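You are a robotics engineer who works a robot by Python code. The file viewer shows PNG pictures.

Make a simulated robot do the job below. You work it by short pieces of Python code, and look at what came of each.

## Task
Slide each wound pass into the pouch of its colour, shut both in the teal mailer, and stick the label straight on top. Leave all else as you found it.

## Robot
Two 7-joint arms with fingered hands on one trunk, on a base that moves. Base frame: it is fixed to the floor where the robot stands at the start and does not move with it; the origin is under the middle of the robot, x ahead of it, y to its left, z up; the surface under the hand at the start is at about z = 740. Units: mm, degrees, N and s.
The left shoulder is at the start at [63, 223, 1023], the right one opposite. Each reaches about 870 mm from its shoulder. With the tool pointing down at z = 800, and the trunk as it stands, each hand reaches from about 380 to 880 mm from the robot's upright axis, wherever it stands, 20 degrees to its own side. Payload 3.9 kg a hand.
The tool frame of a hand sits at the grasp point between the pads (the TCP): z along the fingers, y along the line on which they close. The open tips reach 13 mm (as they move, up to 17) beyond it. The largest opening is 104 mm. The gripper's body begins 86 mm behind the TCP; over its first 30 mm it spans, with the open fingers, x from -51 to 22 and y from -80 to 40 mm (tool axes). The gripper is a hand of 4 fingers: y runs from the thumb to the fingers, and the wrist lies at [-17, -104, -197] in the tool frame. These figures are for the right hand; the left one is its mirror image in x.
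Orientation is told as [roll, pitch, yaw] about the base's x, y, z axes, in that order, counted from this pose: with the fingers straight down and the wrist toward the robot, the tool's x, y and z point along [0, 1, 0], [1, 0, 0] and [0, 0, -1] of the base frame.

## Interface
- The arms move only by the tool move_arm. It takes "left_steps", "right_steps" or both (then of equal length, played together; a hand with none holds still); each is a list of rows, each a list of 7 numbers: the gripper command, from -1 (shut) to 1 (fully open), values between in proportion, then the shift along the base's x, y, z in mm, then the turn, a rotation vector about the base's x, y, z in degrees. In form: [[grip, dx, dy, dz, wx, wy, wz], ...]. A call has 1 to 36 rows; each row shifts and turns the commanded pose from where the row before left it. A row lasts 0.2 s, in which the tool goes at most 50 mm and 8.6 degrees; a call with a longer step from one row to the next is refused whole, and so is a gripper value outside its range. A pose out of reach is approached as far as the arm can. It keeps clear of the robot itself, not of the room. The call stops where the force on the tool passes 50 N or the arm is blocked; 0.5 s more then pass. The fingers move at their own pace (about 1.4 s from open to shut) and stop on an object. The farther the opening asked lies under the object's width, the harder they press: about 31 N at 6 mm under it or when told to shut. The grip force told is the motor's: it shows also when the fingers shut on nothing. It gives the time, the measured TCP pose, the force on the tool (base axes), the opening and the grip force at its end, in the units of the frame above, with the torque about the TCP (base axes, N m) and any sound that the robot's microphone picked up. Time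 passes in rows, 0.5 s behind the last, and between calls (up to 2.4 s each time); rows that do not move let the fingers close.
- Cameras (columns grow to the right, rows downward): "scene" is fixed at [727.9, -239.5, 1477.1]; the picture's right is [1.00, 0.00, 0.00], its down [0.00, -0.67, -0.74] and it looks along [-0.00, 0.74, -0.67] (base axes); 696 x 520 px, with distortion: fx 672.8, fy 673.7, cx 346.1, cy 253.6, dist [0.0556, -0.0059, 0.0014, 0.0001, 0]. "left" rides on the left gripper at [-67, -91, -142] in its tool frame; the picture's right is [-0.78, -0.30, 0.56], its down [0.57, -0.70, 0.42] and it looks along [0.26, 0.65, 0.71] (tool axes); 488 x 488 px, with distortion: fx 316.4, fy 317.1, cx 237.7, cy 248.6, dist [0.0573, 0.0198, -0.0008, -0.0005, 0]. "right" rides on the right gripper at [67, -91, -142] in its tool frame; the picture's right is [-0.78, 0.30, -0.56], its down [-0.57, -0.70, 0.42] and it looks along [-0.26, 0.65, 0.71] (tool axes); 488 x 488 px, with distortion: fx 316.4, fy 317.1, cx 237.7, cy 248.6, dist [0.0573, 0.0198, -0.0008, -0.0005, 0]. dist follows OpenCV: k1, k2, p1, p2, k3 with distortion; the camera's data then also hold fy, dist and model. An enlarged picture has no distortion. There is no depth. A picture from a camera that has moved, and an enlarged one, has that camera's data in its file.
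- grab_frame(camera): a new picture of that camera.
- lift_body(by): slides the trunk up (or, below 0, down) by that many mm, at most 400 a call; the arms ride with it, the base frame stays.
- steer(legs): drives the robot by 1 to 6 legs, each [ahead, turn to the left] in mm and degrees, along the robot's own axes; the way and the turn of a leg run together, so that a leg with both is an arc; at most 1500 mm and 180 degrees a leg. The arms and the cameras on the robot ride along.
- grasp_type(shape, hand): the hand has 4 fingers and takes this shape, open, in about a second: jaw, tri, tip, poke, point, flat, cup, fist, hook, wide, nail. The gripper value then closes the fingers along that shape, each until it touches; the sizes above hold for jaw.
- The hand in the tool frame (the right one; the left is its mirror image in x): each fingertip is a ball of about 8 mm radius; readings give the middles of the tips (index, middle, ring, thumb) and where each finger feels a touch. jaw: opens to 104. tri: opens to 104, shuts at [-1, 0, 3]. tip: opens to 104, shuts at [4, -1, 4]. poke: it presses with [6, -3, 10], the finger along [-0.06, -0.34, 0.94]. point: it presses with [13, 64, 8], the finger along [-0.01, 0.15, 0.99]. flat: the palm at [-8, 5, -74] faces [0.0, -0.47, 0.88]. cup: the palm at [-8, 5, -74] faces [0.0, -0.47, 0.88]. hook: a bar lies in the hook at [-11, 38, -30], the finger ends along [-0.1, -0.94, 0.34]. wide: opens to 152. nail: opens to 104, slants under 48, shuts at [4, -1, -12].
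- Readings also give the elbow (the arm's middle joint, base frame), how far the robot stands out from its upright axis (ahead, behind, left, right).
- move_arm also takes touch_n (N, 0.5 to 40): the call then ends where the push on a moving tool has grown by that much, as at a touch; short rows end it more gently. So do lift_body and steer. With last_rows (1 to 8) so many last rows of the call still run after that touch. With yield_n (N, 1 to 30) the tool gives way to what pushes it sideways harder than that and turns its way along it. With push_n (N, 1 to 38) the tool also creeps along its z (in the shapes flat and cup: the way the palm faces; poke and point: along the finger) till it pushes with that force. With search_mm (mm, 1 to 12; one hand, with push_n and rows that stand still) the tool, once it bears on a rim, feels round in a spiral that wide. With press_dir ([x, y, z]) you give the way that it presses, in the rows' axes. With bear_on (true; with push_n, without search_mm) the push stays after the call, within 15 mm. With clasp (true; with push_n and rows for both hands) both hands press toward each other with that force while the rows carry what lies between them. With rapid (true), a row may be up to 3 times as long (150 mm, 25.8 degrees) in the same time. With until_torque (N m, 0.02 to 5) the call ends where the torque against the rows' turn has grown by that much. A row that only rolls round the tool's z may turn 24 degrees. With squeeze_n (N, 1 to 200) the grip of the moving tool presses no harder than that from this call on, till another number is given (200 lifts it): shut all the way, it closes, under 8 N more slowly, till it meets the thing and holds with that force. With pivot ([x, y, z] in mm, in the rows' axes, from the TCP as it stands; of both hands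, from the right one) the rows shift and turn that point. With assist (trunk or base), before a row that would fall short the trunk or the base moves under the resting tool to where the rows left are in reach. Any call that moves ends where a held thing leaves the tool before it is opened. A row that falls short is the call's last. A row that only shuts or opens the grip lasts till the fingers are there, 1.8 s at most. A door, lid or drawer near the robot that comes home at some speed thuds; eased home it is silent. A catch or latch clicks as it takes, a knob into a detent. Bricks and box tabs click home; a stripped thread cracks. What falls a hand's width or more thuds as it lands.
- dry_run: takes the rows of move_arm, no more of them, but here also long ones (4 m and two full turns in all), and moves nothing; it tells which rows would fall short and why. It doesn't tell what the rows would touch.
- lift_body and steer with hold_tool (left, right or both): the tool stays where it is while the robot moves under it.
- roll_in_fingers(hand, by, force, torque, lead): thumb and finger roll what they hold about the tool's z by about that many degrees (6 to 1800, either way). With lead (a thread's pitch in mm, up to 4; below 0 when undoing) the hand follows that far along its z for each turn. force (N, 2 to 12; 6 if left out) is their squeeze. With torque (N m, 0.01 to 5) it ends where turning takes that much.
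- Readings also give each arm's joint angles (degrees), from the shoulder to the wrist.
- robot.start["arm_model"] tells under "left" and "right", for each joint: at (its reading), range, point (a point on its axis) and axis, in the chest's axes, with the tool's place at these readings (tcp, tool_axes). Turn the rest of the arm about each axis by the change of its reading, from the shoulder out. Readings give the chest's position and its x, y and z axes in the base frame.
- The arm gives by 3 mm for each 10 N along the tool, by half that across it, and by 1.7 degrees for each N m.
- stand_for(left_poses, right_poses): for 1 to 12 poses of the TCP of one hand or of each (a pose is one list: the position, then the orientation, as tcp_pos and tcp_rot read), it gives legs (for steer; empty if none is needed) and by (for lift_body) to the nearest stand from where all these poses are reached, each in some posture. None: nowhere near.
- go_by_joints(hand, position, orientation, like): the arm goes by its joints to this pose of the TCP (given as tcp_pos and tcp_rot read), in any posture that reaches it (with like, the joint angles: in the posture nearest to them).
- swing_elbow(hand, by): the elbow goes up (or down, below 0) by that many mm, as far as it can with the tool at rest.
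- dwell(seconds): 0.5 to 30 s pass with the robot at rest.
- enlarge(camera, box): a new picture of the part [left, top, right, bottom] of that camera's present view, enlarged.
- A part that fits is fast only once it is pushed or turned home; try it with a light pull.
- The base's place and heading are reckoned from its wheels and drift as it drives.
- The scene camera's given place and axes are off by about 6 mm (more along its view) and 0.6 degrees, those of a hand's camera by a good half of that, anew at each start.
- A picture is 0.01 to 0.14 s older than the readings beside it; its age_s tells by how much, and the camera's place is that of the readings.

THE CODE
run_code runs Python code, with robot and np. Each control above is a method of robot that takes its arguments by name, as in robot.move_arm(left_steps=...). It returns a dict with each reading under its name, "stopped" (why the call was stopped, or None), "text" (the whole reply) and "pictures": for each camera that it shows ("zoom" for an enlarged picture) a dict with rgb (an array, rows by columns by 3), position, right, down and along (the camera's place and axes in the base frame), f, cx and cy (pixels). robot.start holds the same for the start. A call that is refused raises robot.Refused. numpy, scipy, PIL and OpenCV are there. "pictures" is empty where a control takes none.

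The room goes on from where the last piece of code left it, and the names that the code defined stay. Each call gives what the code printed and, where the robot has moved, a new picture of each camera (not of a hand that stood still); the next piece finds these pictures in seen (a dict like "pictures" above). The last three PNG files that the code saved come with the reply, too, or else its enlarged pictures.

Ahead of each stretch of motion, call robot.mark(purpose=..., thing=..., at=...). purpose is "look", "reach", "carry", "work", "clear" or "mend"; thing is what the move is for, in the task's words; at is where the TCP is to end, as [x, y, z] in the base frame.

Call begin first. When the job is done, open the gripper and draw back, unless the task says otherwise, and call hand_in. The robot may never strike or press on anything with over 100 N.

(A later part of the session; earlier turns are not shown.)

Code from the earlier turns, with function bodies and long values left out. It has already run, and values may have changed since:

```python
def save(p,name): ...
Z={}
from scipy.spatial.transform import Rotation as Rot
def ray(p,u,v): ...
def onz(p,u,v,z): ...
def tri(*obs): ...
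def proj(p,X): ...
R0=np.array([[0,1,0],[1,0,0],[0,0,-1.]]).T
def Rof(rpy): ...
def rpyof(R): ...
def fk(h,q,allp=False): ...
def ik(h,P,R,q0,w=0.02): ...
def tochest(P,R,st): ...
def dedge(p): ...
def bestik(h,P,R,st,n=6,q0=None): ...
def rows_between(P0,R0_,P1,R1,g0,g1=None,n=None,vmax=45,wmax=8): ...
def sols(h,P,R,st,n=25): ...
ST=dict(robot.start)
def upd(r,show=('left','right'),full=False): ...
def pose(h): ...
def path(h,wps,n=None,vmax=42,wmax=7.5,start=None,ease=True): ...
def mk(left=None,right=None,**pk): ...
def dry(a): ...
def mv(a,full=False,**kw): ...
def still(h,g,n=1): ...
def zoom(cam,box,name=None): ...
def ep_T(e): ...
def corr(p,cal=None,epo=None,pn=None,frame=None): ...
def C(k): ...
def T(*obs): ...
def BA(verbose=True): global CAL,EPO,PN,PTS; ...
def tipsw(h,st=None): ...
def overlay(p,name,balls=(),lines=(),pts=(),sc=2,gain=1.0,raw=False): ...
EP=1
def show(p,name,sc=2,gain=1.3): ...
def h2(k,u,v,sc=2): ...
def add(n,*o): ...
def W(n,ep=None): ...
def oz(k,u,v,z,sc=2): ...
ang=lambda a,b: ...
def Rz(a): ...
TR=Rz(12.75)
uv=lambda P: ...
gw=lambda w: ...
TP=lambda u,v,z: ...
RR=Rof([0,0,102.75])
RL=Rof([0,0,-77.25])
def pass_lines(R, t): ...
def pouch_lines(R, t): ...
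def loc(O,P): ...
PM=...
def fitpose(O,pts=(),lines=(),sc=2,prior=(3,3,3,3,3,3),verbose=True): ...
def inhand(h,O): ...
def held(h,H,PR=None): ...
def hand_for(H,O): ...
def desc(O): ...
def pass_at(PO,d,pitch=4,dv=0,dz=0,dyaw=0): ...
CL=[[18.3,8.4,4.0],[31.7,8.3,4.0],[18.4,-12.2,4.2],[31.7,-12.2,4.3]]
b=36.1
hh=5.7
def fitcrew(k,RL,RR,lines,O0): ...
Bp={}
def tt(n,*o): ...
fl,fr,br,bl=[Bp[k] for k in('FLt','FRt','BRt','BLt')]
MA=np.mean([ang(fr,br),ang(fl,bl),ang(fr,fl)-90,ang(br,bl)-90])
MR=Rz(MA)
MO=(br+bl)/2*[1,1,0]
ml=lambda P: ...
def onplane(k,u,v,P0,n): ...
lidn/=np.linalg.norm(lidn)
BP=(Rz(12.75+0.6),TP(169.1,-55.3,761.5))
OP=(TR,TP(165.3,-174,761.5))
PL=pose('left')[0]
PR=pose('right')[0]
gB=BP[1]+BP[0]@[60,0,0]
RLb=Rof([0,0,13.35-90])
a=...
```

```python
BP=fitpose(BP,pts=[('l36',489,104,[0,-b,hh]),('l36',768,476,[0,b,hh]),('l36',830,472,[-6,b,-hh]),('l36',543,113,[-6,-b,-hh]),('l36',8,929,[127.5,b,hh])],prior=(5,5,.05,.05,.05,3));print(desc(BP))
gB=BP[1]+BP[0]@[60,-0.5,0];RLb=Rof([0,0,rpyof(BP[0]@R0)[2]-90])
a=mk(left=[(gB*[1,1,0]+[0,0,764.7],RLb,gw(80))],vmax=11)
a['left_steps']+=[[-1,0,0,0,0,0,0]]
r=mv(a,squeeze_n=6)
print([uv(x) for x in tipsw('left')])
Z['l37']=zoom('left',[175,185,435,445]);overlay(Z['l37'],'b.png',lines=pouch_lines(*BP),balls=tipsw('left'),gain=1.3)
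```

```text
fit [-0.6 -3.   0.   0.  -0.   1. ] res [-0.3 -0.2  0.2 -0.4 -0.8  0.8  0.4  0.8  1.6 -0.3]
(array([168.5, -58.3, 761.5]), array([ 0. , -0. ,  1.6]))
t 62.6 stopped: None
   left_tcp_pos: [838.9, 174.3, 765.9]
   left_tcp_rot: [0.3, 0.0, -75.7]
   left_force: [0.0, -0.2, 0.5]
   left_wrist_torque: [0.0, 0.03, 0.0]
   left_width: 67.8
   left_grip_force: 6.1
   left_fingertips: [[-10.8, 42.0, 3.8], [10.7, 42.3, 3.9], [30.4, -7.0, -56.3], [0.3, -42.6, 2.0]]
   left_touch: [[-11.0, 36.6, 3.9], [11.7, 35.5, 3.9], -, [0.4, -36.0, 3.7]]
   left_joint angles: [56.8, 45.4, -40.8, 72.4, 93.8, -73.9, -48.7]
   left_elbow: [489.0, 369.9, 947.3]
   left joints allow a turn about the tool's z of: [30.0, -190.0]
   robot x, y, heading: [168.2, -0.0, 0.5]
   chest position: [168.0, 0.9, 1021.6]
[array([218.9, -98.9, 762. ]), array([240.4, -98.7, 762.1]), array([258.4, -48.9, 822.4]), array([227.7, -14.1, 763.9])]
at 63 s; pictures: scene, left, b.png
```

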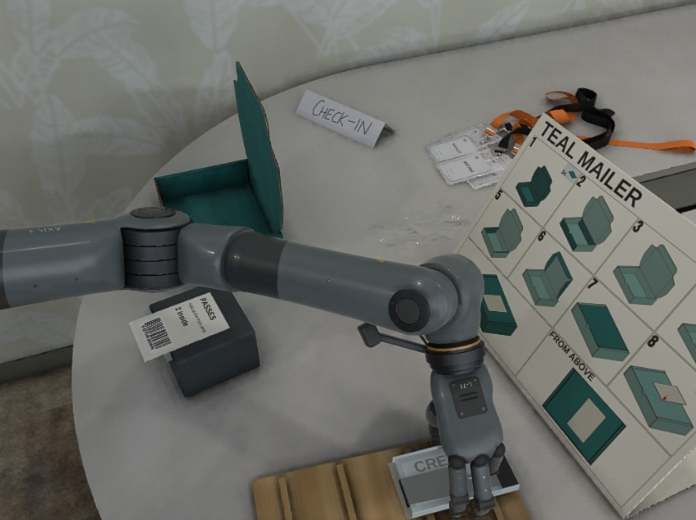

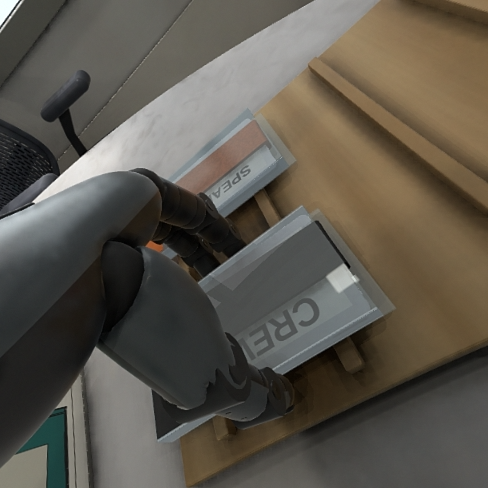

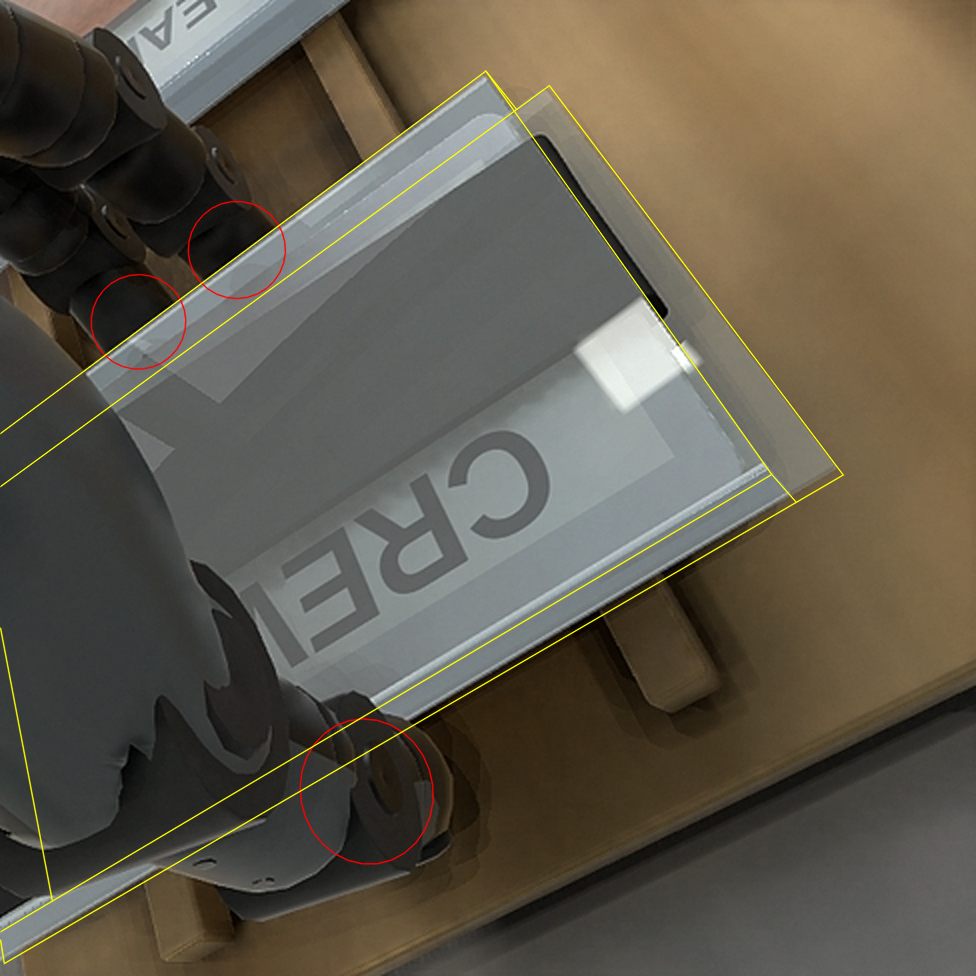

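```python
Rt=Rot.from_rotvec(-20*BP[0][:,1],degrees=True).as_matrix()@Rof([0,0,14.3+90])
mf=np.array([-11,18.3,3.8])
def ftip(d,dz=0): return BP[1]+BP[0]@[d,-3,5.0+dz]-Rt@mf
a=mk(right=[(ftip(-45,30),Rt,gw(20)),(ftip(-17),Rt,gw(20))],vmax=32)
if dry(a):
    robot.mark(purpose='reach',thing='the rear end of the CREW pass',at=ftip(-17).round().tolist())
    r=mv(a)
    print([uv(x) for x in tipsw('right')])
    Z['l38']=zoom('left',[280,170,440,330]);overlay(Z['l38'],'b.png',lines=pouch_lines(*BP),balls=tipsw('right'),gain=1.3)
```

```text
DRY [10] every row is in reach
right fingertips at the last pose, as now bent (base frame): [[743.0, 157.0, 758.0], [761.0, 162.0, 766.0], [768.0, 127.0, 827.0], [765.0, 104.0, 763.0]]
t 65.1 stopped: None
   right_tcp_pos: [755.3, 130.6, 765.6]
   right_tcp_rot: [-19.9, 0.1, 104.3]
   right_force: [0.1, -1.1, -0.1]
   right_wrist_torque: [-0.02, 0.01, 0.03]
   right_width: 19.6
   right_grip_force: 0.0
   right_fingertips: [[7.9, 17.6, 3.7], [-11.1, 18.0, 3.0], [-29.4, -6.9, -54.1], [0.2, -18.3, 2.7]]
   right_joint angles: [59.9, 21.8, -52.9, 87.6, 72.0, -62.2, -46.2]
   right_elbow: [516.2, -260.2, 908.6]
   right joints allow a turn about the tool's z of: [120.0, -80.0]
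   robot x, y, heading: [168.2, -0.0, 0.5]
   chest position: [168.3, 0.2, 1023.6]
[array([130.7, -63.4, 759.4]), array([148.3, -62.5, 766.5]), array([146.8, -87.4, 826.5]), array([138.6, -99.1, 763. ])]
at 65 s; pictures: scene, right, left, b.png
```

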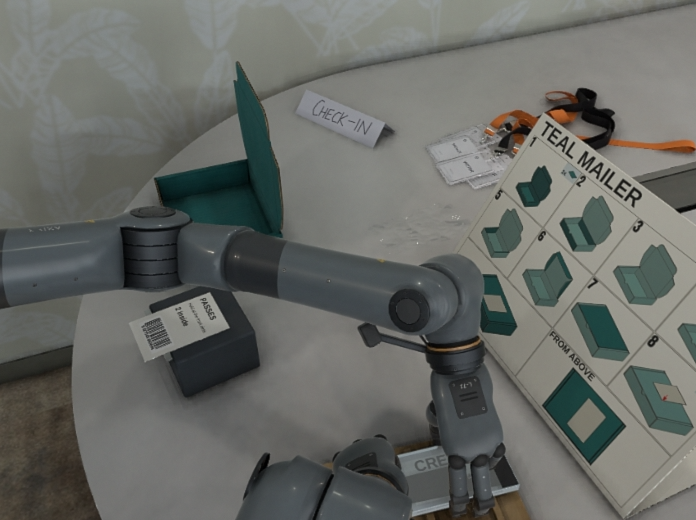

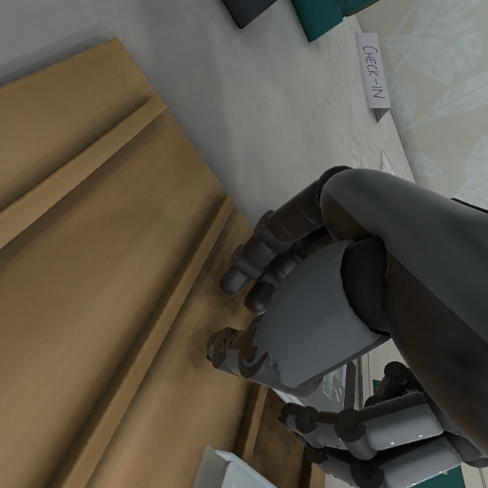

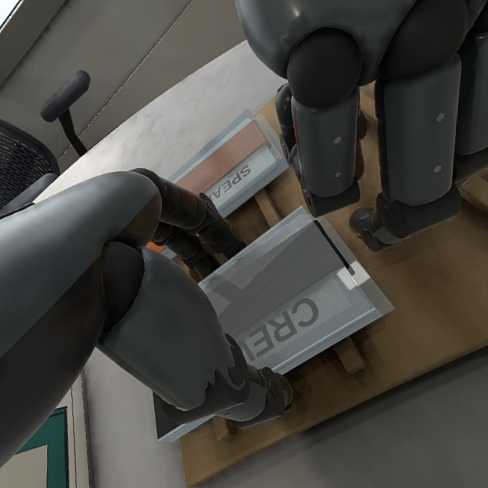

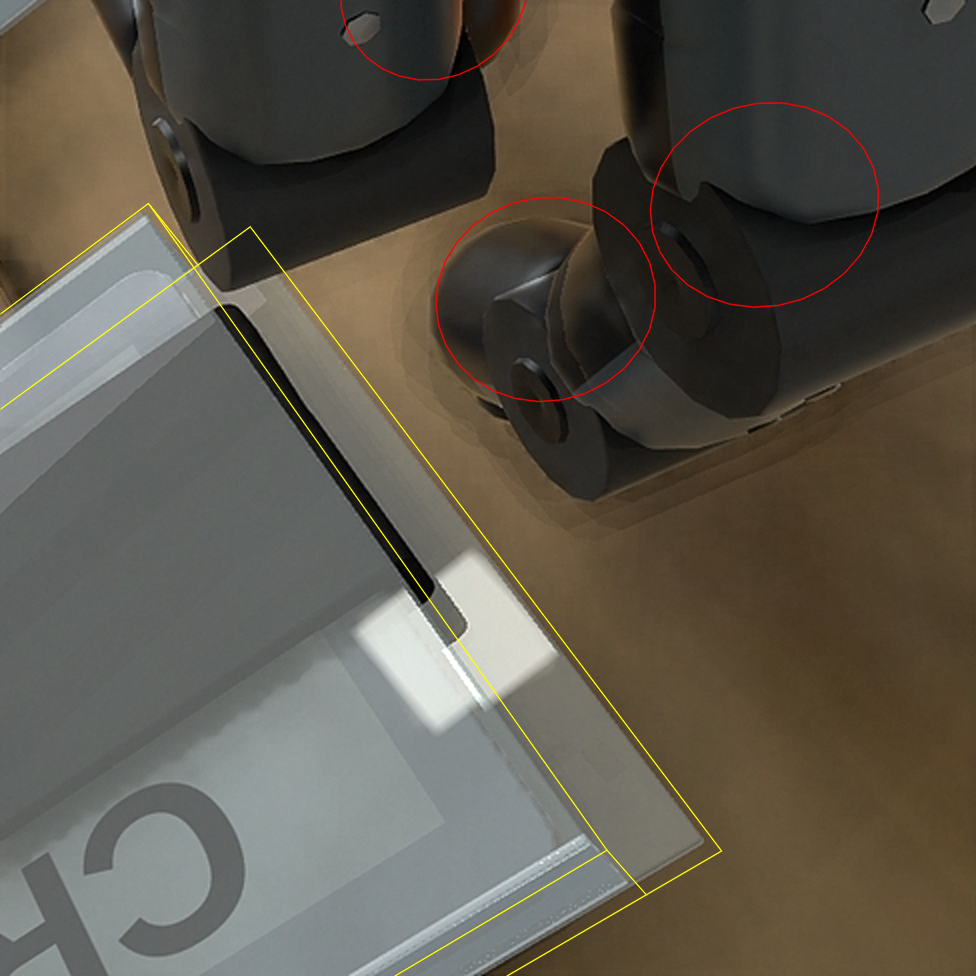

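```python
c=pose('right');t=c[0]+BP[0]@[17,0,0]
robot.mark(purpose='work',thing='the CREW pass into the black pouch',at=t.round().tolist())
r=mv({'right_steps':rows_between(*c,t,c[1],gw(20),n=6)},touch_n=7)
print([uv(x) for x in tipsw('right')],ST['left_force'],ST['left_touch'])
Z['l39']=zoom('left',[280,170,440,330]);overlay(Z['l39'],'b.png',lines=pouch_lines(*BP),gain=1.3)
```

```text
t 66.6 stopped: None
   right_tcp_pos: [771.6, 136.1, 766.4]
   right_tcp_rot: [-19.9, 0.0, 104.5]
   right_force: [-4.4, -1.8, 0.4]
   right_wrist_torque: [0.03, 0.0, 0.07]
   right_width: 18.5
   right_grip_force: 0.2
   right_fingertips: [[7.9, 17.6, 3.7], [-11.1, 18.0, 3.0], [-29.4, -6.9, -54.1], [0.2, -18.3, 2.7]]
   right_touch: [-, [-14.0, 16.6, 8.5], -, -]
   right_joint angles: [61.9, 19.6, -52.5, 82.2, 73.7, -62.0, -49.2]
   right_elbow: [521.7, -245.1, 914.8]
   right joints allow a turn about the tool's z of: [120.0, -60.0]
   robot x, y, heading: [168.2, -0.0, 0.5]
   chest position: [168.3, 0.3, 1023.6]
[array([147.8, -61.7, 760.2]), array([165.4, -60.7, 767.4]), array([163.9, -85.7, 827.3]), array([155.8, -97.3, 763.8])] [5.2, 1.9, 0.2] [[-10.1, 35.2, 4.1], [11.8, 35.7, 3.7], None, [1.2, -36.2, 1.4]]
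at 67 s; pictures: scene, right, b.png
```

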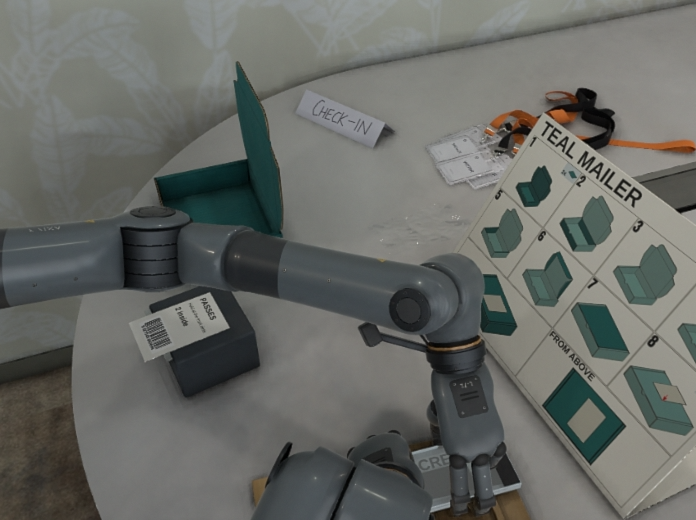

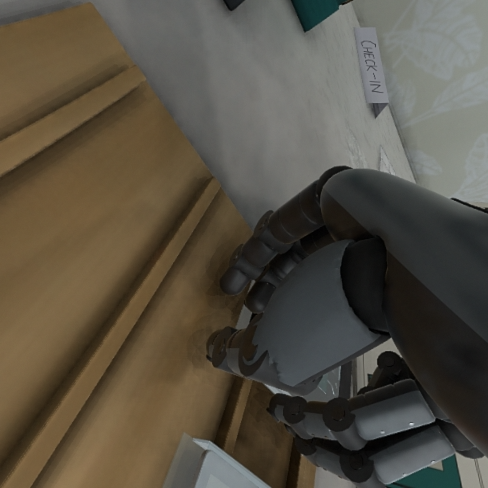

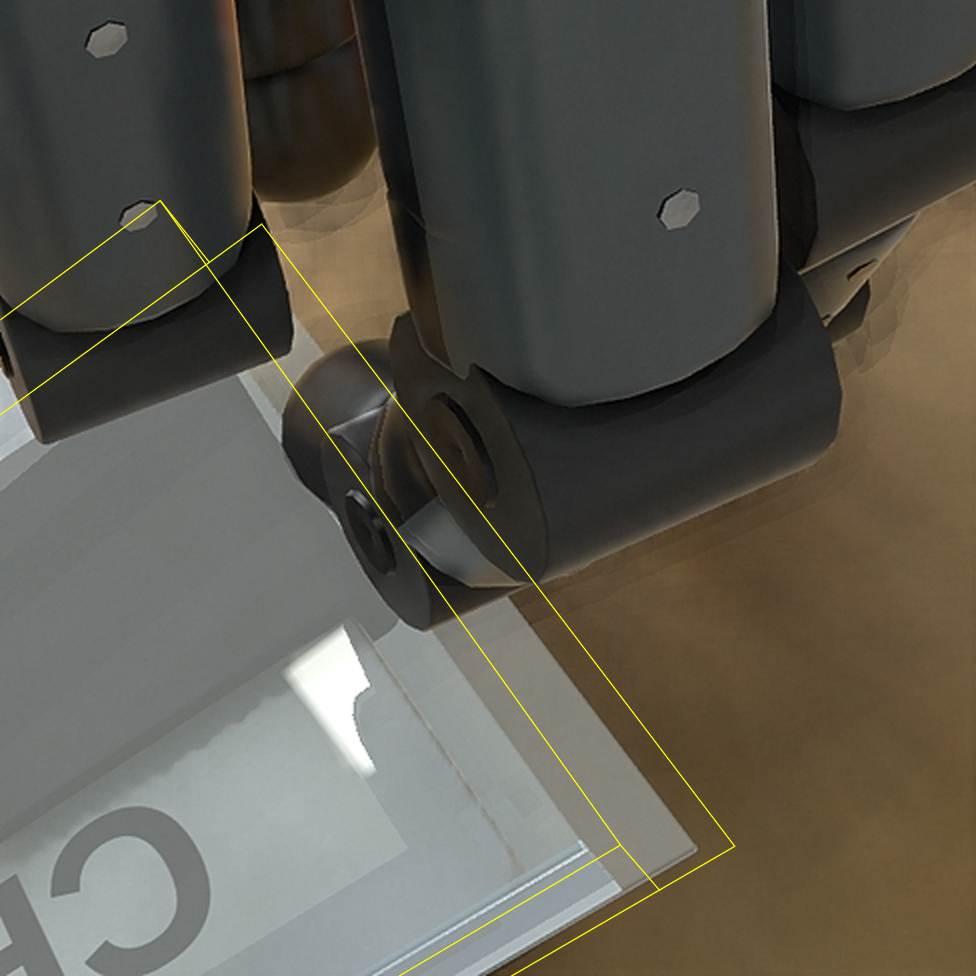

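```python
MA=19.5;MR=Rz(MA);MO=np.array([578.5,682.0,0]);MP=lambda a_,b_,z:MO+MR@np.array([a_,b_,z],float)
ml=lambda P:MR.T@(np.array(P)-MO)
RM=lambda r_,p_,y_: MR@Rof([r_,p_,y_])
def box_lines(lid=True):
    L=[[MP(x,y,z) for x,y in[(-168.5,-113.5),(1.5,-113.5),(1.5,113.5),(-168.5,113.5),(-168.5,-113.5)]] for z in(790.5,741)]
    L.append([MP(x,y,743.5) for x,y in[(-165,-101.5),(-1.5,-101.5),(-1.5,101.5),(-165,101.5),(-165,-101.5)]])
    return L
PL=pose('left')[0];PR=pose('right')[0]
a=mk(left=[(PL+[2,0,22],None,None),([760,245,860],Rof([0,0,-62]),None),([545,462,885],Rof([0,0,-15]),None),(MP(-90,-30,858),RM(0,0,-3),None),(MP(-88,0,822),RM(0,0,0),None)],
     right=[(PR+TR@[-30,-4,8],None,None),(TP(40,-170,830),None,None),(TP(-30,-230,880),RR,None)],vmax=36)
if dry(a):
    robot.mark(purpose='carry',thing='the black pouch with the CREW pass',at=MP(-88,0,757).round().tolist())
    r=mv(a)
    print([ml(x) for x in tipsw('left')])
    overlay(dict(seen['left'],cam='left',t=-1,ep=EP),'a.png',lines=box_lines(),gain=1.4)
```

```text
DRY [23, 23] every row is in reach
left fingertips at the last pose, as now bent (base frame): [[534.0, 656.0, 818.0], [527.0, 676.0, 817.0], [479.0, 680.0, 885.0], [453.0, 640.0, 819.0]]
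right fingertips at the last pose, as now bent (base frame): [[615.0, -36.0, 876.0], [633.0, -32.0, 876.0], [657.0, -52.0, 934.0], [631.0, -70.0, 877.0]]
t 72.0 stopped: None
   left_tcp_pos: [493.9, 652.5, 822.4]
   left_tcp_rot: [-0.3, 0.2, 19.4]
   left_force: [0.1, -0.5, -0.7]
   left_wrist_torque: [0.03, -0.01, 0.02]
   left_width: 65.6
   left_grip_force: 6.3
   left_fingertips: [[-9.8, 39.6, 3.7], [11.1, 39.1, 3.6], [30.5, -4.3, -64.4], [0.4, -41.0, 2.6]]
   left_touch: [[-10.3, 35.2, 4.1], [11.1, 33.8, 4.0], -, [0.3, -35.9, 3.2]]
   left_joint angles: [-33.3, 51.0, 53.0, 113.5, 65.7, -77.7, 1.6]
   left_elbow: [116.1, 454.6, 889.3]
   right_tcp_pos: [625.7, -52.0, 878.9]
   right_tcp_rot: [-0.1, -0.1, 102.8]
   right_force: [-0.1, 0.3, 0.1]
   right_wrist_torque: [0.01, 0.0, 0.0]
   right_width: 18.2
   right_grip_force: 0.2
   right_fingertips: [[7.9, 17.6, 3.7], [-11.1, 18.0, 3.0], [-29.4, -6.9, -54.1], [0.2, -18.3, 2.7]]
   right_joint angles: [50.6, 51.8, -30.6, 119.7, 103.1, -85.9, -31.8]
   right_elbow: [461.1, -406.2, 943.2]
   left joints allow a turn about the tool's z of: [170.0, -160.0]
   right joints allow a turn about the tool's z of: [180.0, -150.0]
   robot x, y, heading: [168.2, -0.0, 0.5]
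   chest position: [167.9, 0.8, 1022.0]
[array([-50. ,  -9.5, 818.6]), array([-50.5,  11.4, 818.6]), array([-93.6,  31.3, 886.7]), array([-130.6,    0.9,  819.9])]
at 72 s; pictures: scene, right, left, a.png
```

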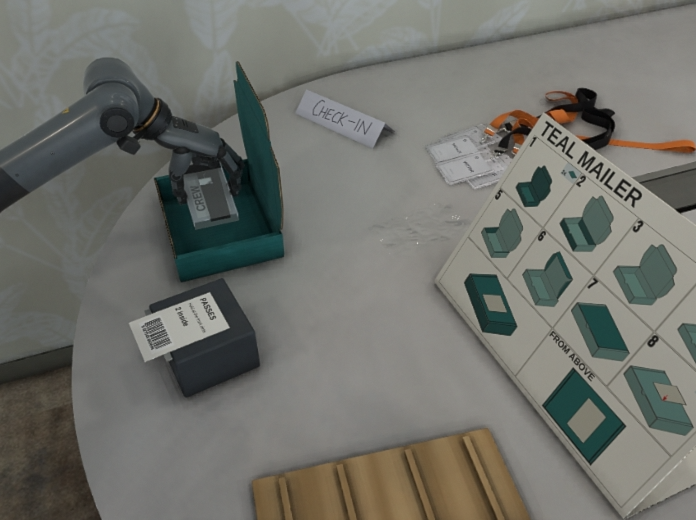

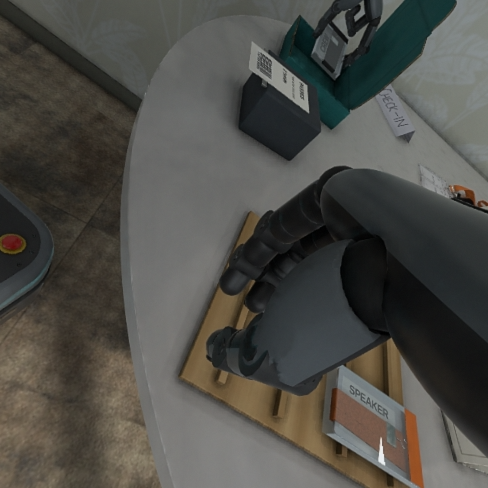

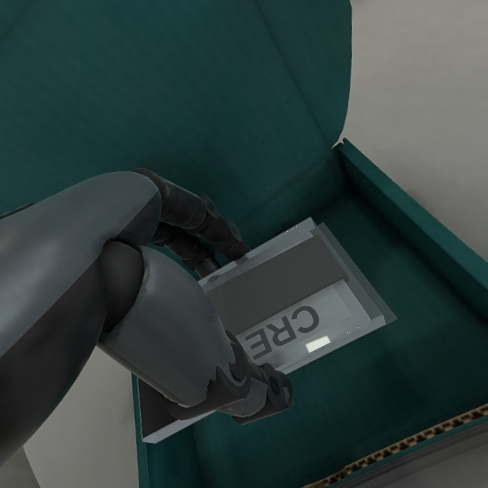

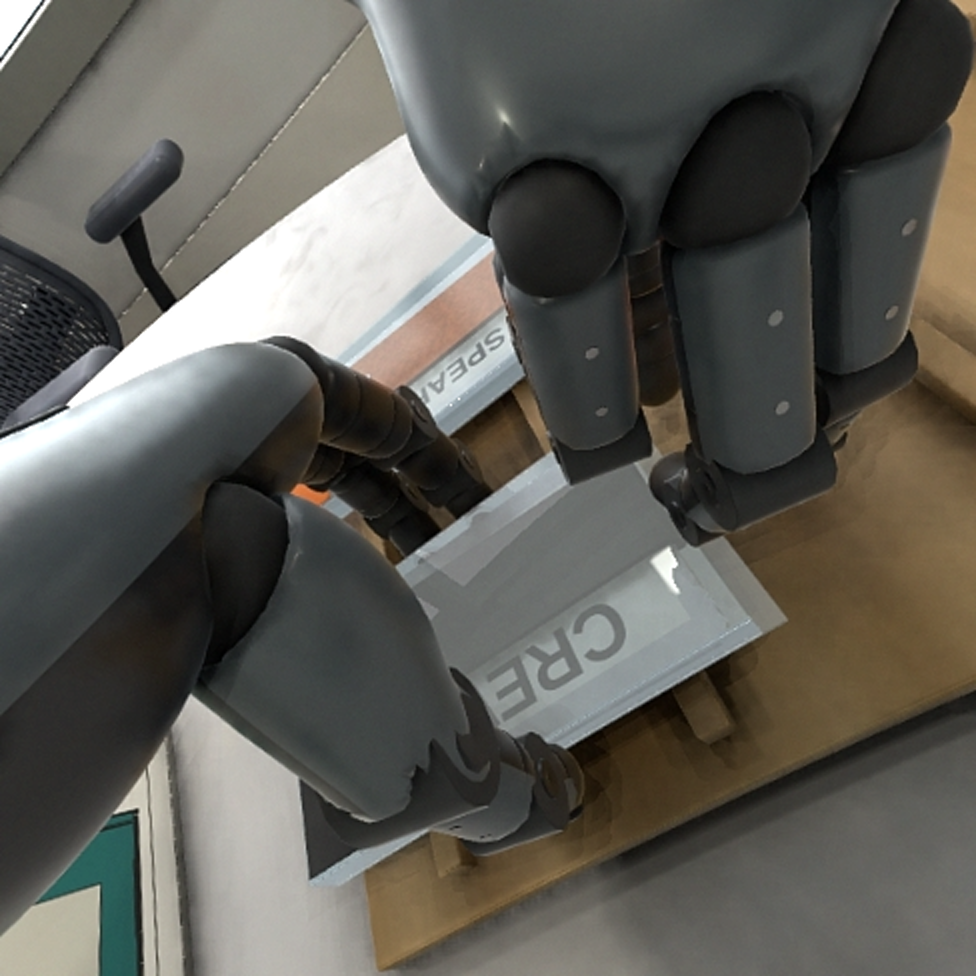

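```python
HB=(np.array([[1,0,0],[0,-1,0],[0,0,-1.]]).T,np.array([-58.5,0,4.2]))
O=held('left',HB)
Z['l40']=zoom('left',[118,118,488,488]);overlay(Z['l40'],'a.png',lines=box_lines()+pouch_lines(*O),gain=1.5)
Z['s9']=zoom('scene',[140,140,300,290]);overlay(Z['s9'],'b.png',lines=box_lines()+pouch_lines(*O),gain=1.5,sc=1.5)
```

```text
at 72 s; pictures: a.png, b.png
```

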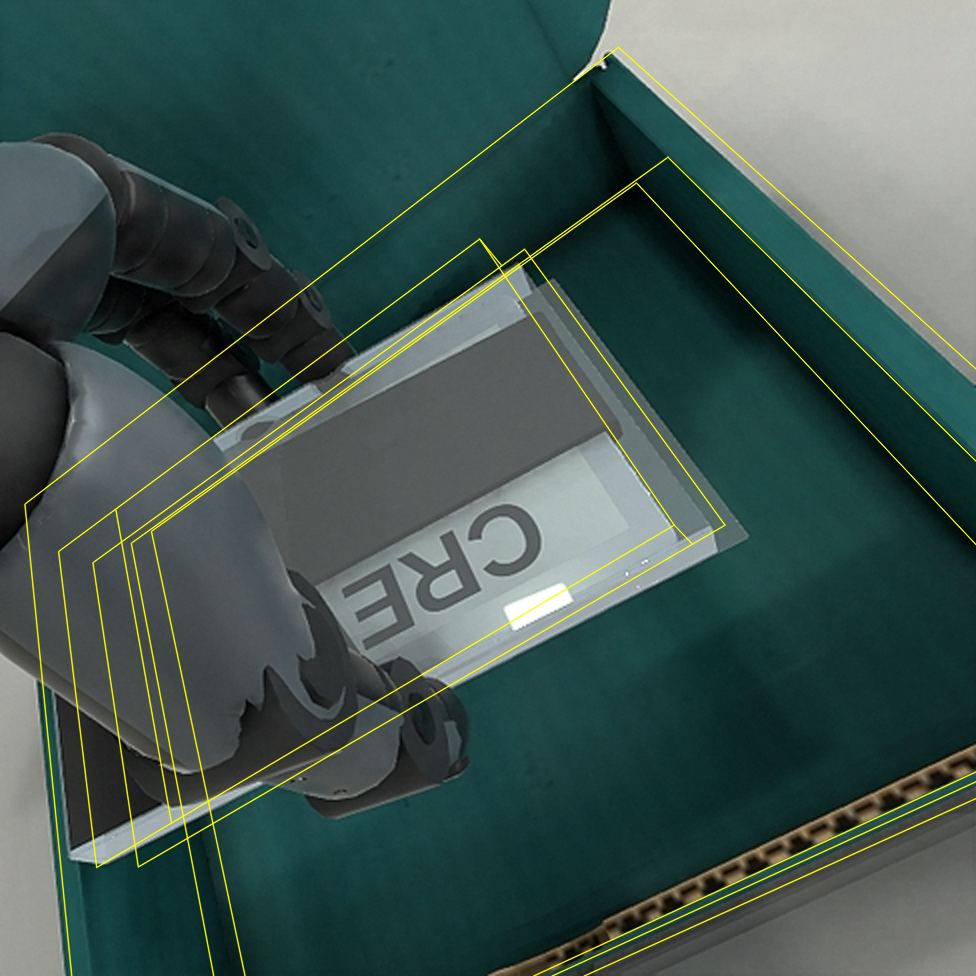

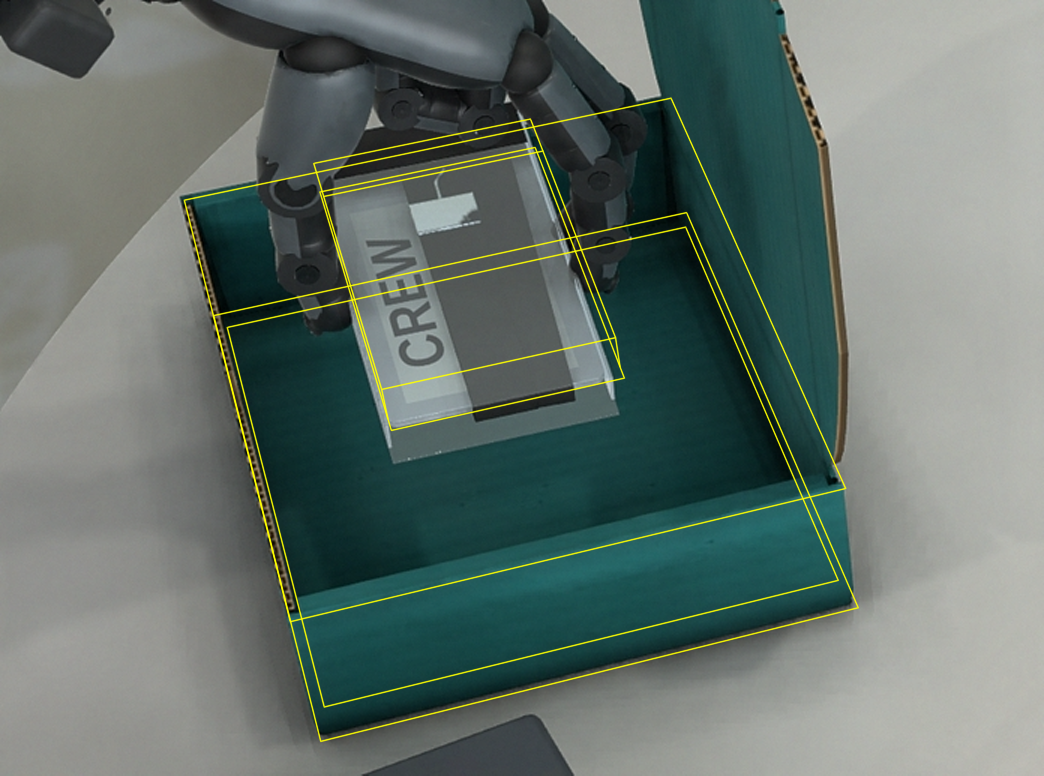

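```python
b2=34.6
O=fitpose(O,pts=[('l40',748,538,[-6,b2,-hh]),('l40',553,278,[-6,-b2,-hh]),('l40',521,265,[0,-b2,hh]),('l40',712,526,[0,b2,hh]),('l40',70,857,[127.5,b2,hh]),('s9',394*4/3,463*4/3,[-6,b2,-hh]),('s9',619*4/3,414*4/3,[-6,-b2,-hh])],prior=(5,5,5,10,20,10))
print(ml(O[1]),Rot.from_matrix((MR@Rz(90)).T@O[0]).as_euler('xyz',degrees=True));HB=inhand('left',O)
overlay(Z['l40'],'a.png',lines=pouch_lines(*O),gain=1.5)
```

```text
fit [ -2.8   1.6 -10.4   1.  -10.    0.3] res [ 0.7 -0.4  1.9  1.3 -0.3 -0.6 -0.1  1.3 -0.1  0.1  2.3 -1.   0.4 -0.6]
[-91.4 -60.9 808.1] [ 1.2 -9.7  0.1]
at 72 s; pictures: a.png
```

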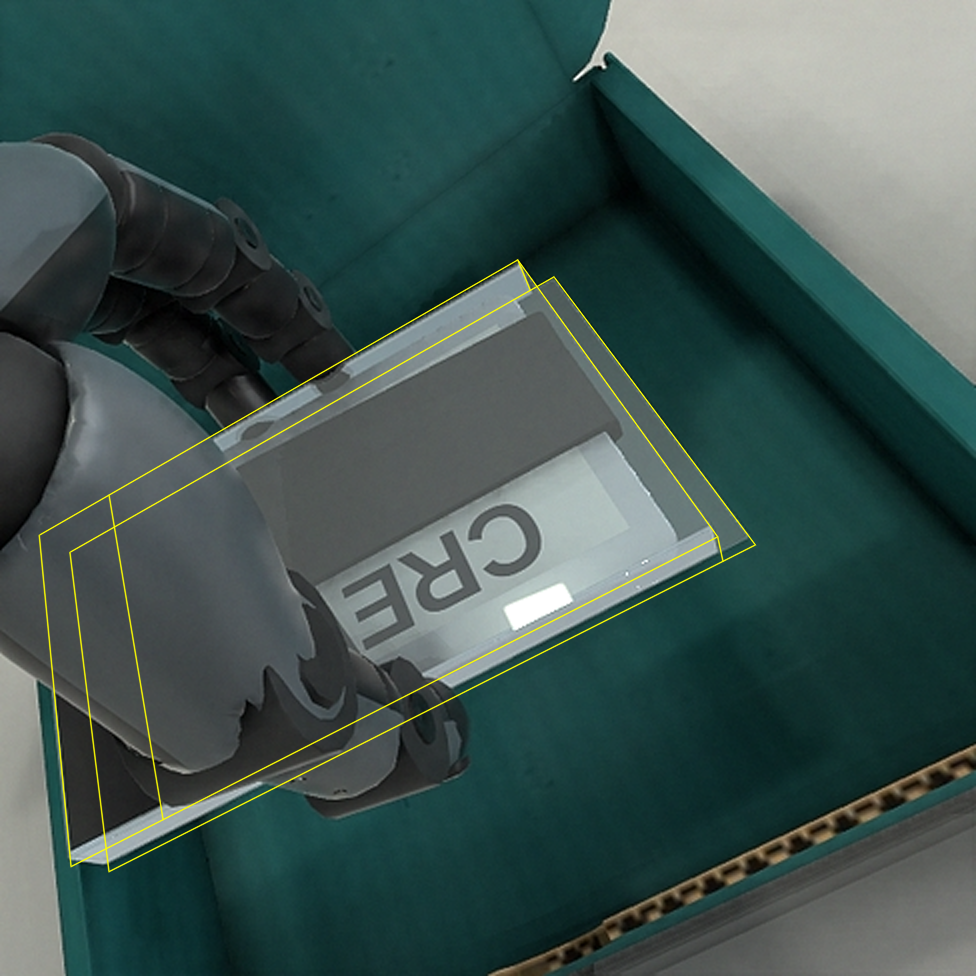

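```python
def pouch_in_box(z,pitch=1.5,a_=-87):
    R=MR@Rz(90)@Rot.from_euler('y',pitch,degrees=True).as_matrix();return R,MP(a_,0,z)-R@[61,0,0]
tg=hand_for(HB,pouch_in_box(753.5));print(ml(tg[0]),rpyof(tg[1]))
a=mk(left=[(tg[0]+[0,0,22],tg[1],None),(tg[0],tg[1],None)],vmax=16,wmax=5)
r=mv(a)
if r['stopped'] is None:
    robot.mark(purpose='clear',thing='the black pouch',at=(tg[0]+[0,0,80]).round().tolist())
    r=mv(still('left',gw(82),1))
    Z['s10']=zoom('scene',[140,140,300,290]);show(Z['s10'],'a.png',sc=1.5,gain=1.5)
```

```text
[-85.2   2.  757.2] [-11.5  -1.   19.3]
t 73.5 stopped: None
   left_tcp_pos: [497.7, 656.3, 758.1]
   left_tcp_rot: [-11.4, -1.5, 19.0]
   left_force: [-0.5, -0.1, 2.0]
   left_wrist_torque: [0.06, -0.05, -0.01]
   left_width: 64.7
   left_grip_force: 6.1
   left_fingertips: [[-9.8, 39.6, 3.7], [11.1, 39.1, 3.6], [30.5, -4.3, -64.4], [0.4, -41.0, 2.6]]
   left_touch: [[-10.1, 33.8, 3.4], [14.4, 35.5, 7.6], -, [-0.2, -35.9, 2.4]]
   left_joint angles: [-29.2, 45.8, 49.7, 104.2, 72.1, -73.1, -5.6]
   left_elbow: [124.9, 440.0, 858.3]
   left joints allow a turn about the tool's z of: [100.0, -170.0]
   robot x, y, heading: [168.2, -0.0, 0.5]
   chest position: [168.4, -0.8, 1022.8]
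t 75.0 stopped: None
   left_tcp_pos: [496.8, 655.9, 757.9]
   left_tcp_rot: [-11.4, -1.5, 19.1]
   left_force: [-0.4, -0.3, 1.7]
   left_mean force: [-0.51, -0.26, 1.85]
   left_wrist_torque: [0.09, -0.09, 0.0]
   left_width: 85.5
   left_grip_force: 0.1
   left_fingertips: [[-11.1, 50.0, 4.6], [11.2, 52.5, 4.1], [30.3, -7.2, -55.4], [-0.6, -49.6, 3.8]]
   left_touch: [-, [16.0, 55.4, 13.3], -, -]
   left_joint angles: [-29.4, 45.6, 49.8, 104.3, 72.0, -73.0, -5.6]
   left_elbow: [124.6, 439.4, 859.9]
   left joints allow a turn about the tool's z of: [100.0, -170.0]
   robot x, y, heading: [168.2, -0.0, 0.5]
   chest position: [168.2, -0.8, 1022.7]
at 75 s; pictures: scene, left, a.png
```

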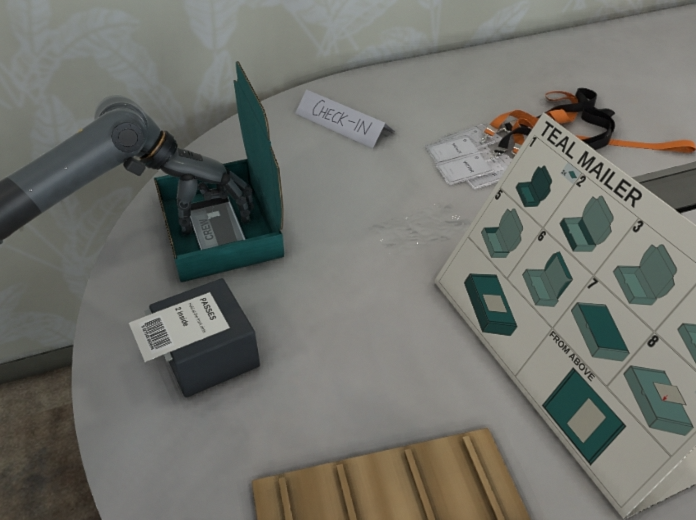

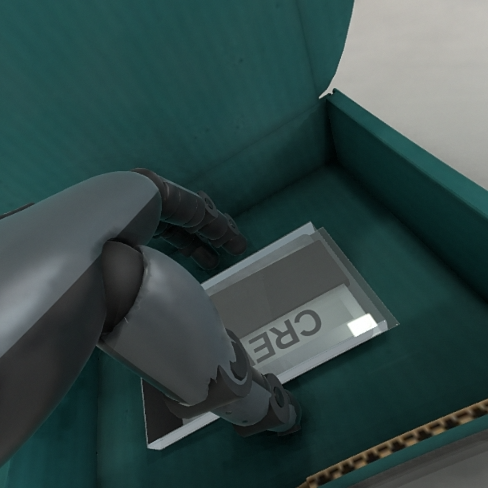

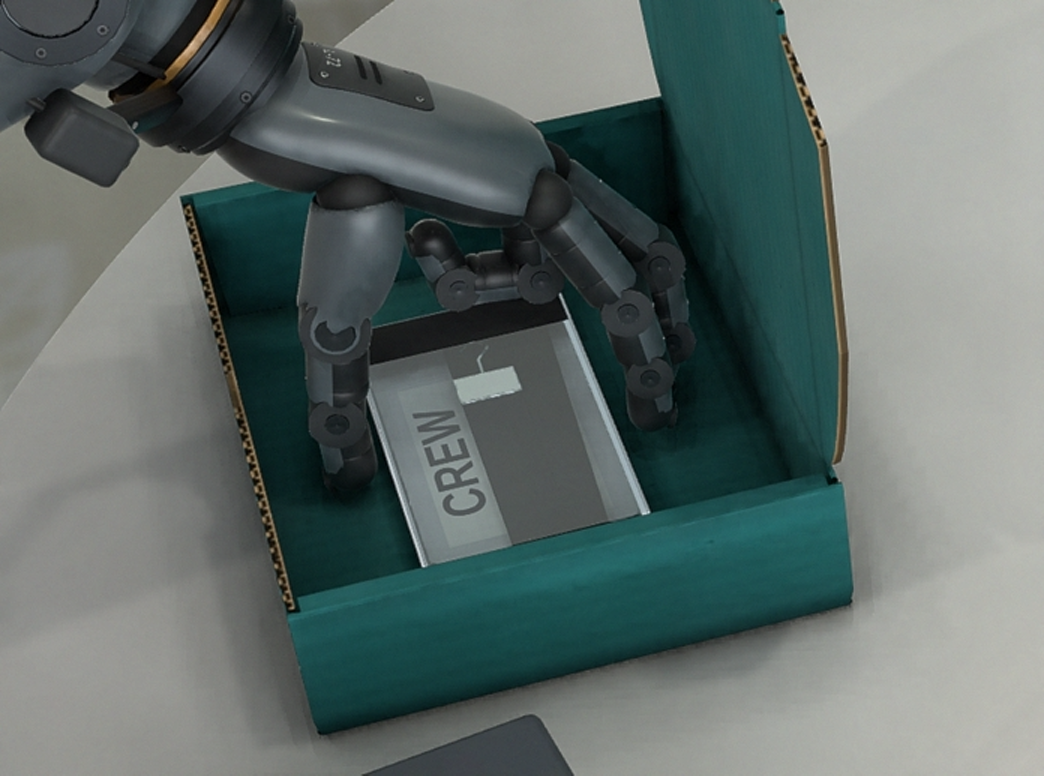

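```python
Z['r28']=zoom('right',[315,355,448,488]);overlay(Z['r28'],'a.png',lines=pouch_lines(*OP),gain=1.3)
gO=OP[1]+OP[0]@[60,0,0]
PL=pose('left')[0]
a=mk(left=[(MP(-88,0,815),RM(-4,0,0),None),(MP(-92,-40,862),RM(0,0,-8),None),([560,450,885],Rof([0,0,-20]),None),([780,190,865],Rof([0,0,-66]),None),(gO*[1,1,0]+[0,0,790],RL,gw(86))],vmax=42)
if dry(a):
    robot.mark(purpose='reach',thing='the orange pouch',at=[round(gO[0]),round(gO[1]),765])
    r=mv(a)
    Z['l41']=zoom('left',[180,195,440,455]);overlay(Z['l41'],'b.png',lines=pouch_lines(*OP),balls=tipsw('left'),gain=1.3)
```

```text
DRY [24] every row is in reach
left fingertips at the last pose, as now bent (base frame): [[862.0, 9.0, 784.0], [884.0, 10.0, 784.0], [889.0, 72.0, 844.0], [850.0, 108.0, 786.0]]
t 80.3 stopped: None
   left_tcp_pos: [861.5, 58.3, 789.0]
   left_tcp_rot: [-0.1, 0.3, -77.1]
   left_force: [0.6, -0.4, 0.6]
   left_wrist_torque: [-0.03, 0.0, 0.01]
   left_width: 86.0
   left_grip_force: 0.0
   left_fingertips: [[-10.5, 51.4, 4.0], [11.4, 50.2, 3.5], [30.4, -7.0, -53.9], [0.2, -51.3, 3.2]]
   left_joint angles: [65.3, 28.7, -40.1, 61.6, 84.6, -75.5, -43.4]
   left_elbow: [527.4, 290.4, 953.1]
   left joints allow a turn about the tool's z of: [20.0, -150.0]
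   robot x, y, heading: [168.2, -0.1, 0.5]
   chest position: [169.0, 0.0, 1023.3]
at 80 s; pictures: scene, left, a.png, b.png
```

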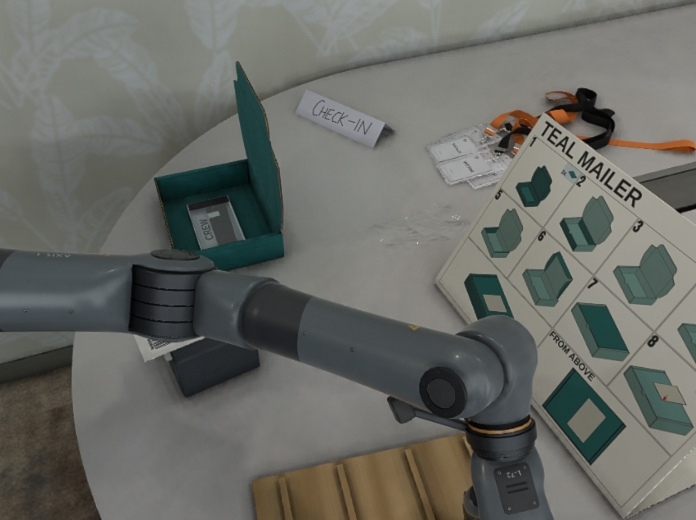

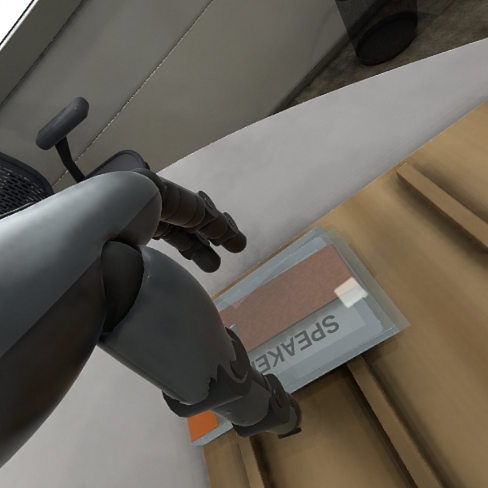

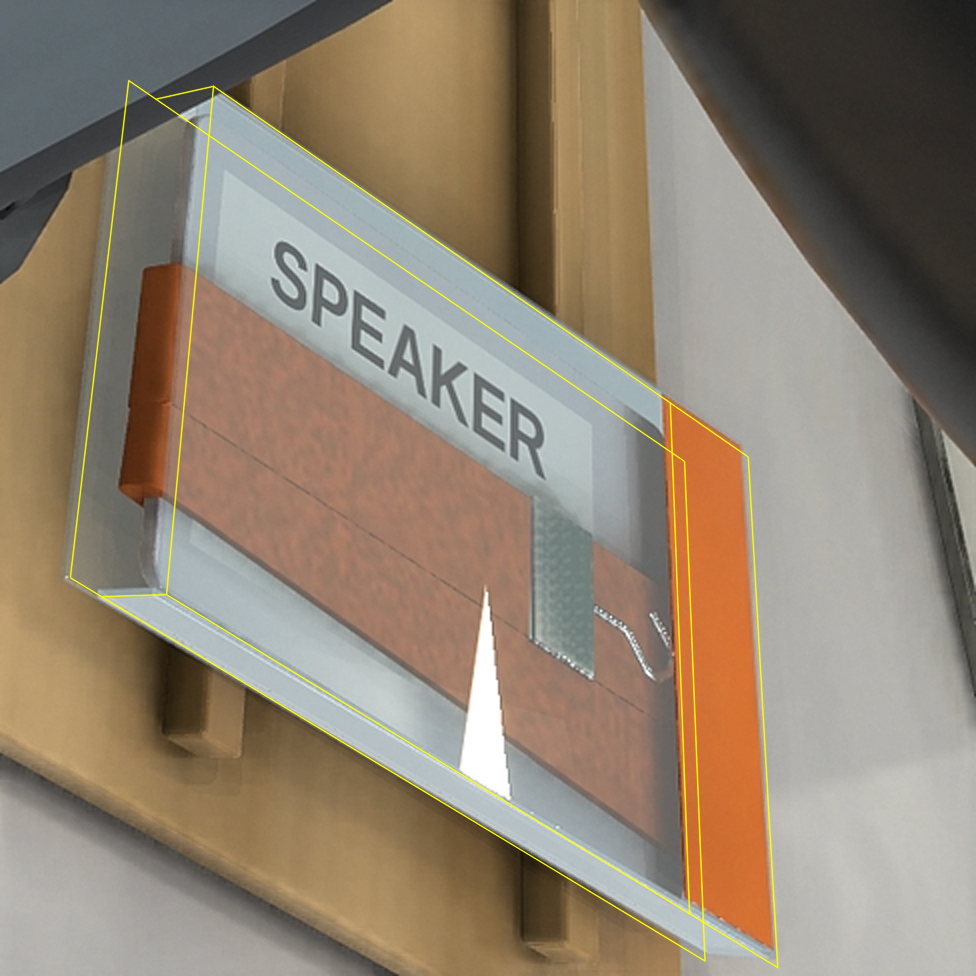

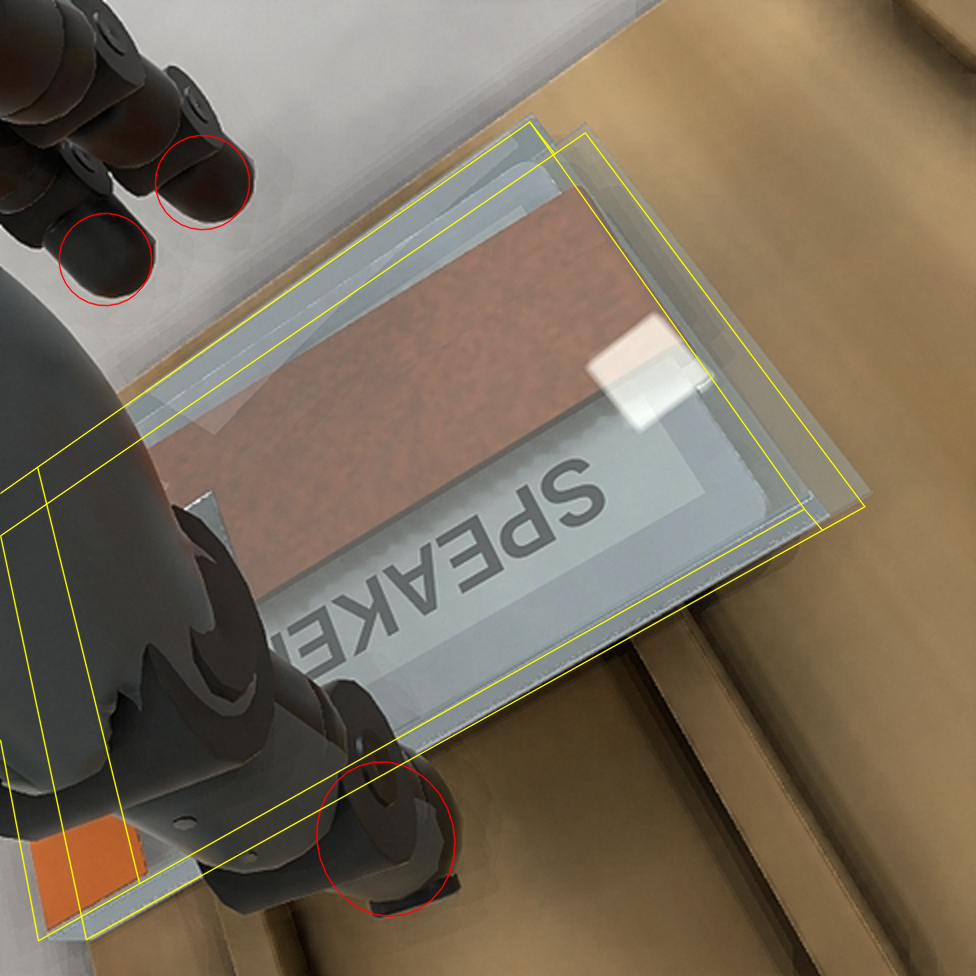

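```python
OP=(TR,TP(164.6,-175,761.5));gO=OP[1]+OP[0]@[61,-0.5,0]
a=mk(left=[(gO*[1,1,0]+[0,0,765.0],RL,gw(80))],vmax=11)
a['left_steps']+=[[-1,0,0,0,0,0,0]]
r=mv(a,squeeze_n=6)
HO=inhand('left',OP)
PL=pose('left')[0]
if 63<ST['left_width']<72:
    a=mk(left=[(PL+[0,0,22],None,None),([770,195,865],Rof([0,0,-62]),None),([545,462,885],Rof([0,0,-15]),None),(MP(-89,-30,858),RM(0,0,-3),None),(MP(-86,0,815),RM(0,0,0),None)],vmax=38)
    robot.mark(purpose='carry',thing='the orange pouch with the SPEAKER pass',at=MP(-87,0,768).round().tolist())
    r=mv(a)
    O=held('left',HO)
    Z['l42']=zoom('left',[118,118,488,488]);overlay(Z['l42'],'a.png',lines=pouch_lines(*O),gain=1.5)
    Z['s11']=zoom('scene',[140,140,300,290]);overlay(Z['s11'],'b.png',lines=pouch_lines(*O)+pouch_lines(*pouch_in_box(749.2,0)),gain=1.5,sc=1.5)
```

```text
t 82.7 stopped: None
   left_tcp_pos: [862.7, 57.2, 764.7]
   left_tcp_rot: [-0.1, 0.3, -77.1]
   left_force: [-0.4, -0.1, 0.0]
   left_wrist_torque: [-0.01, 0.0, -0.01]
   left_width: 66.4
   left_grip_force: 5.4
   left_fingertips: [[-9.8, 40.9, 4.4], [10.1, 39.8, 3.2], [29.8, -7.0, -59.8], [0.1, -42.8, 2.5]]
   left_touch: [[-11.3, 32.9, 4.4], [11.6, 33.8, 3.6], -, [0.3, -37.3, 2.9]]
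   left_joint angles: [64.0, 27.5, -40.6, 59.7, 84.0, -73.8, -45.4]
   left_elbow: [524.1, 284.0, 943.6]
   left joints allow a turn about the tool's z of: [20.0, -150.0]
   robot x, y, heading: [168.2, -0.1, 0.5]
   chest position: [169.0, 0.0, 1023.3]
t 88.2 stopped: None
   left_tcp_pos: [496.8, 655.8, 814.7]
   left_tcp_rot: [-0.3, 0.1, 19.2]
   left_force: [-0.1, 0.5, -0.3]
   left_wrist_torque: [0.0, -0.02, -0.01]
   left_width: 62.7
   left_grip_force: 6.3
   left_fingertips: [[-9.8, 40.9, 4.4], [10.1, 39.8, 3.2], [29.6, -3.6, -63.6], [0.0, -40.8, 3.3]]
   left_touch: [[-10.3, 34.6, 4.5], [10.5, 35.5, 4.6], -, [-0.1, -35.2, 1.9]]
   left_joint angles: [-34.7, 52.0, 51.8, 112.4, 66.3, -75.0, 1.4]
   left_elbow: [111.0, 455.8, 894.2]
   left joints allow a turn about the tool's z of: [170.0, -160.0]
   robot x, y, heading: [168.2, -0.1, 0.5]
   chest position: [168.8, 1.0, 1023.1]
at 88 s; pictures: scene, left, a.png, b.png
```

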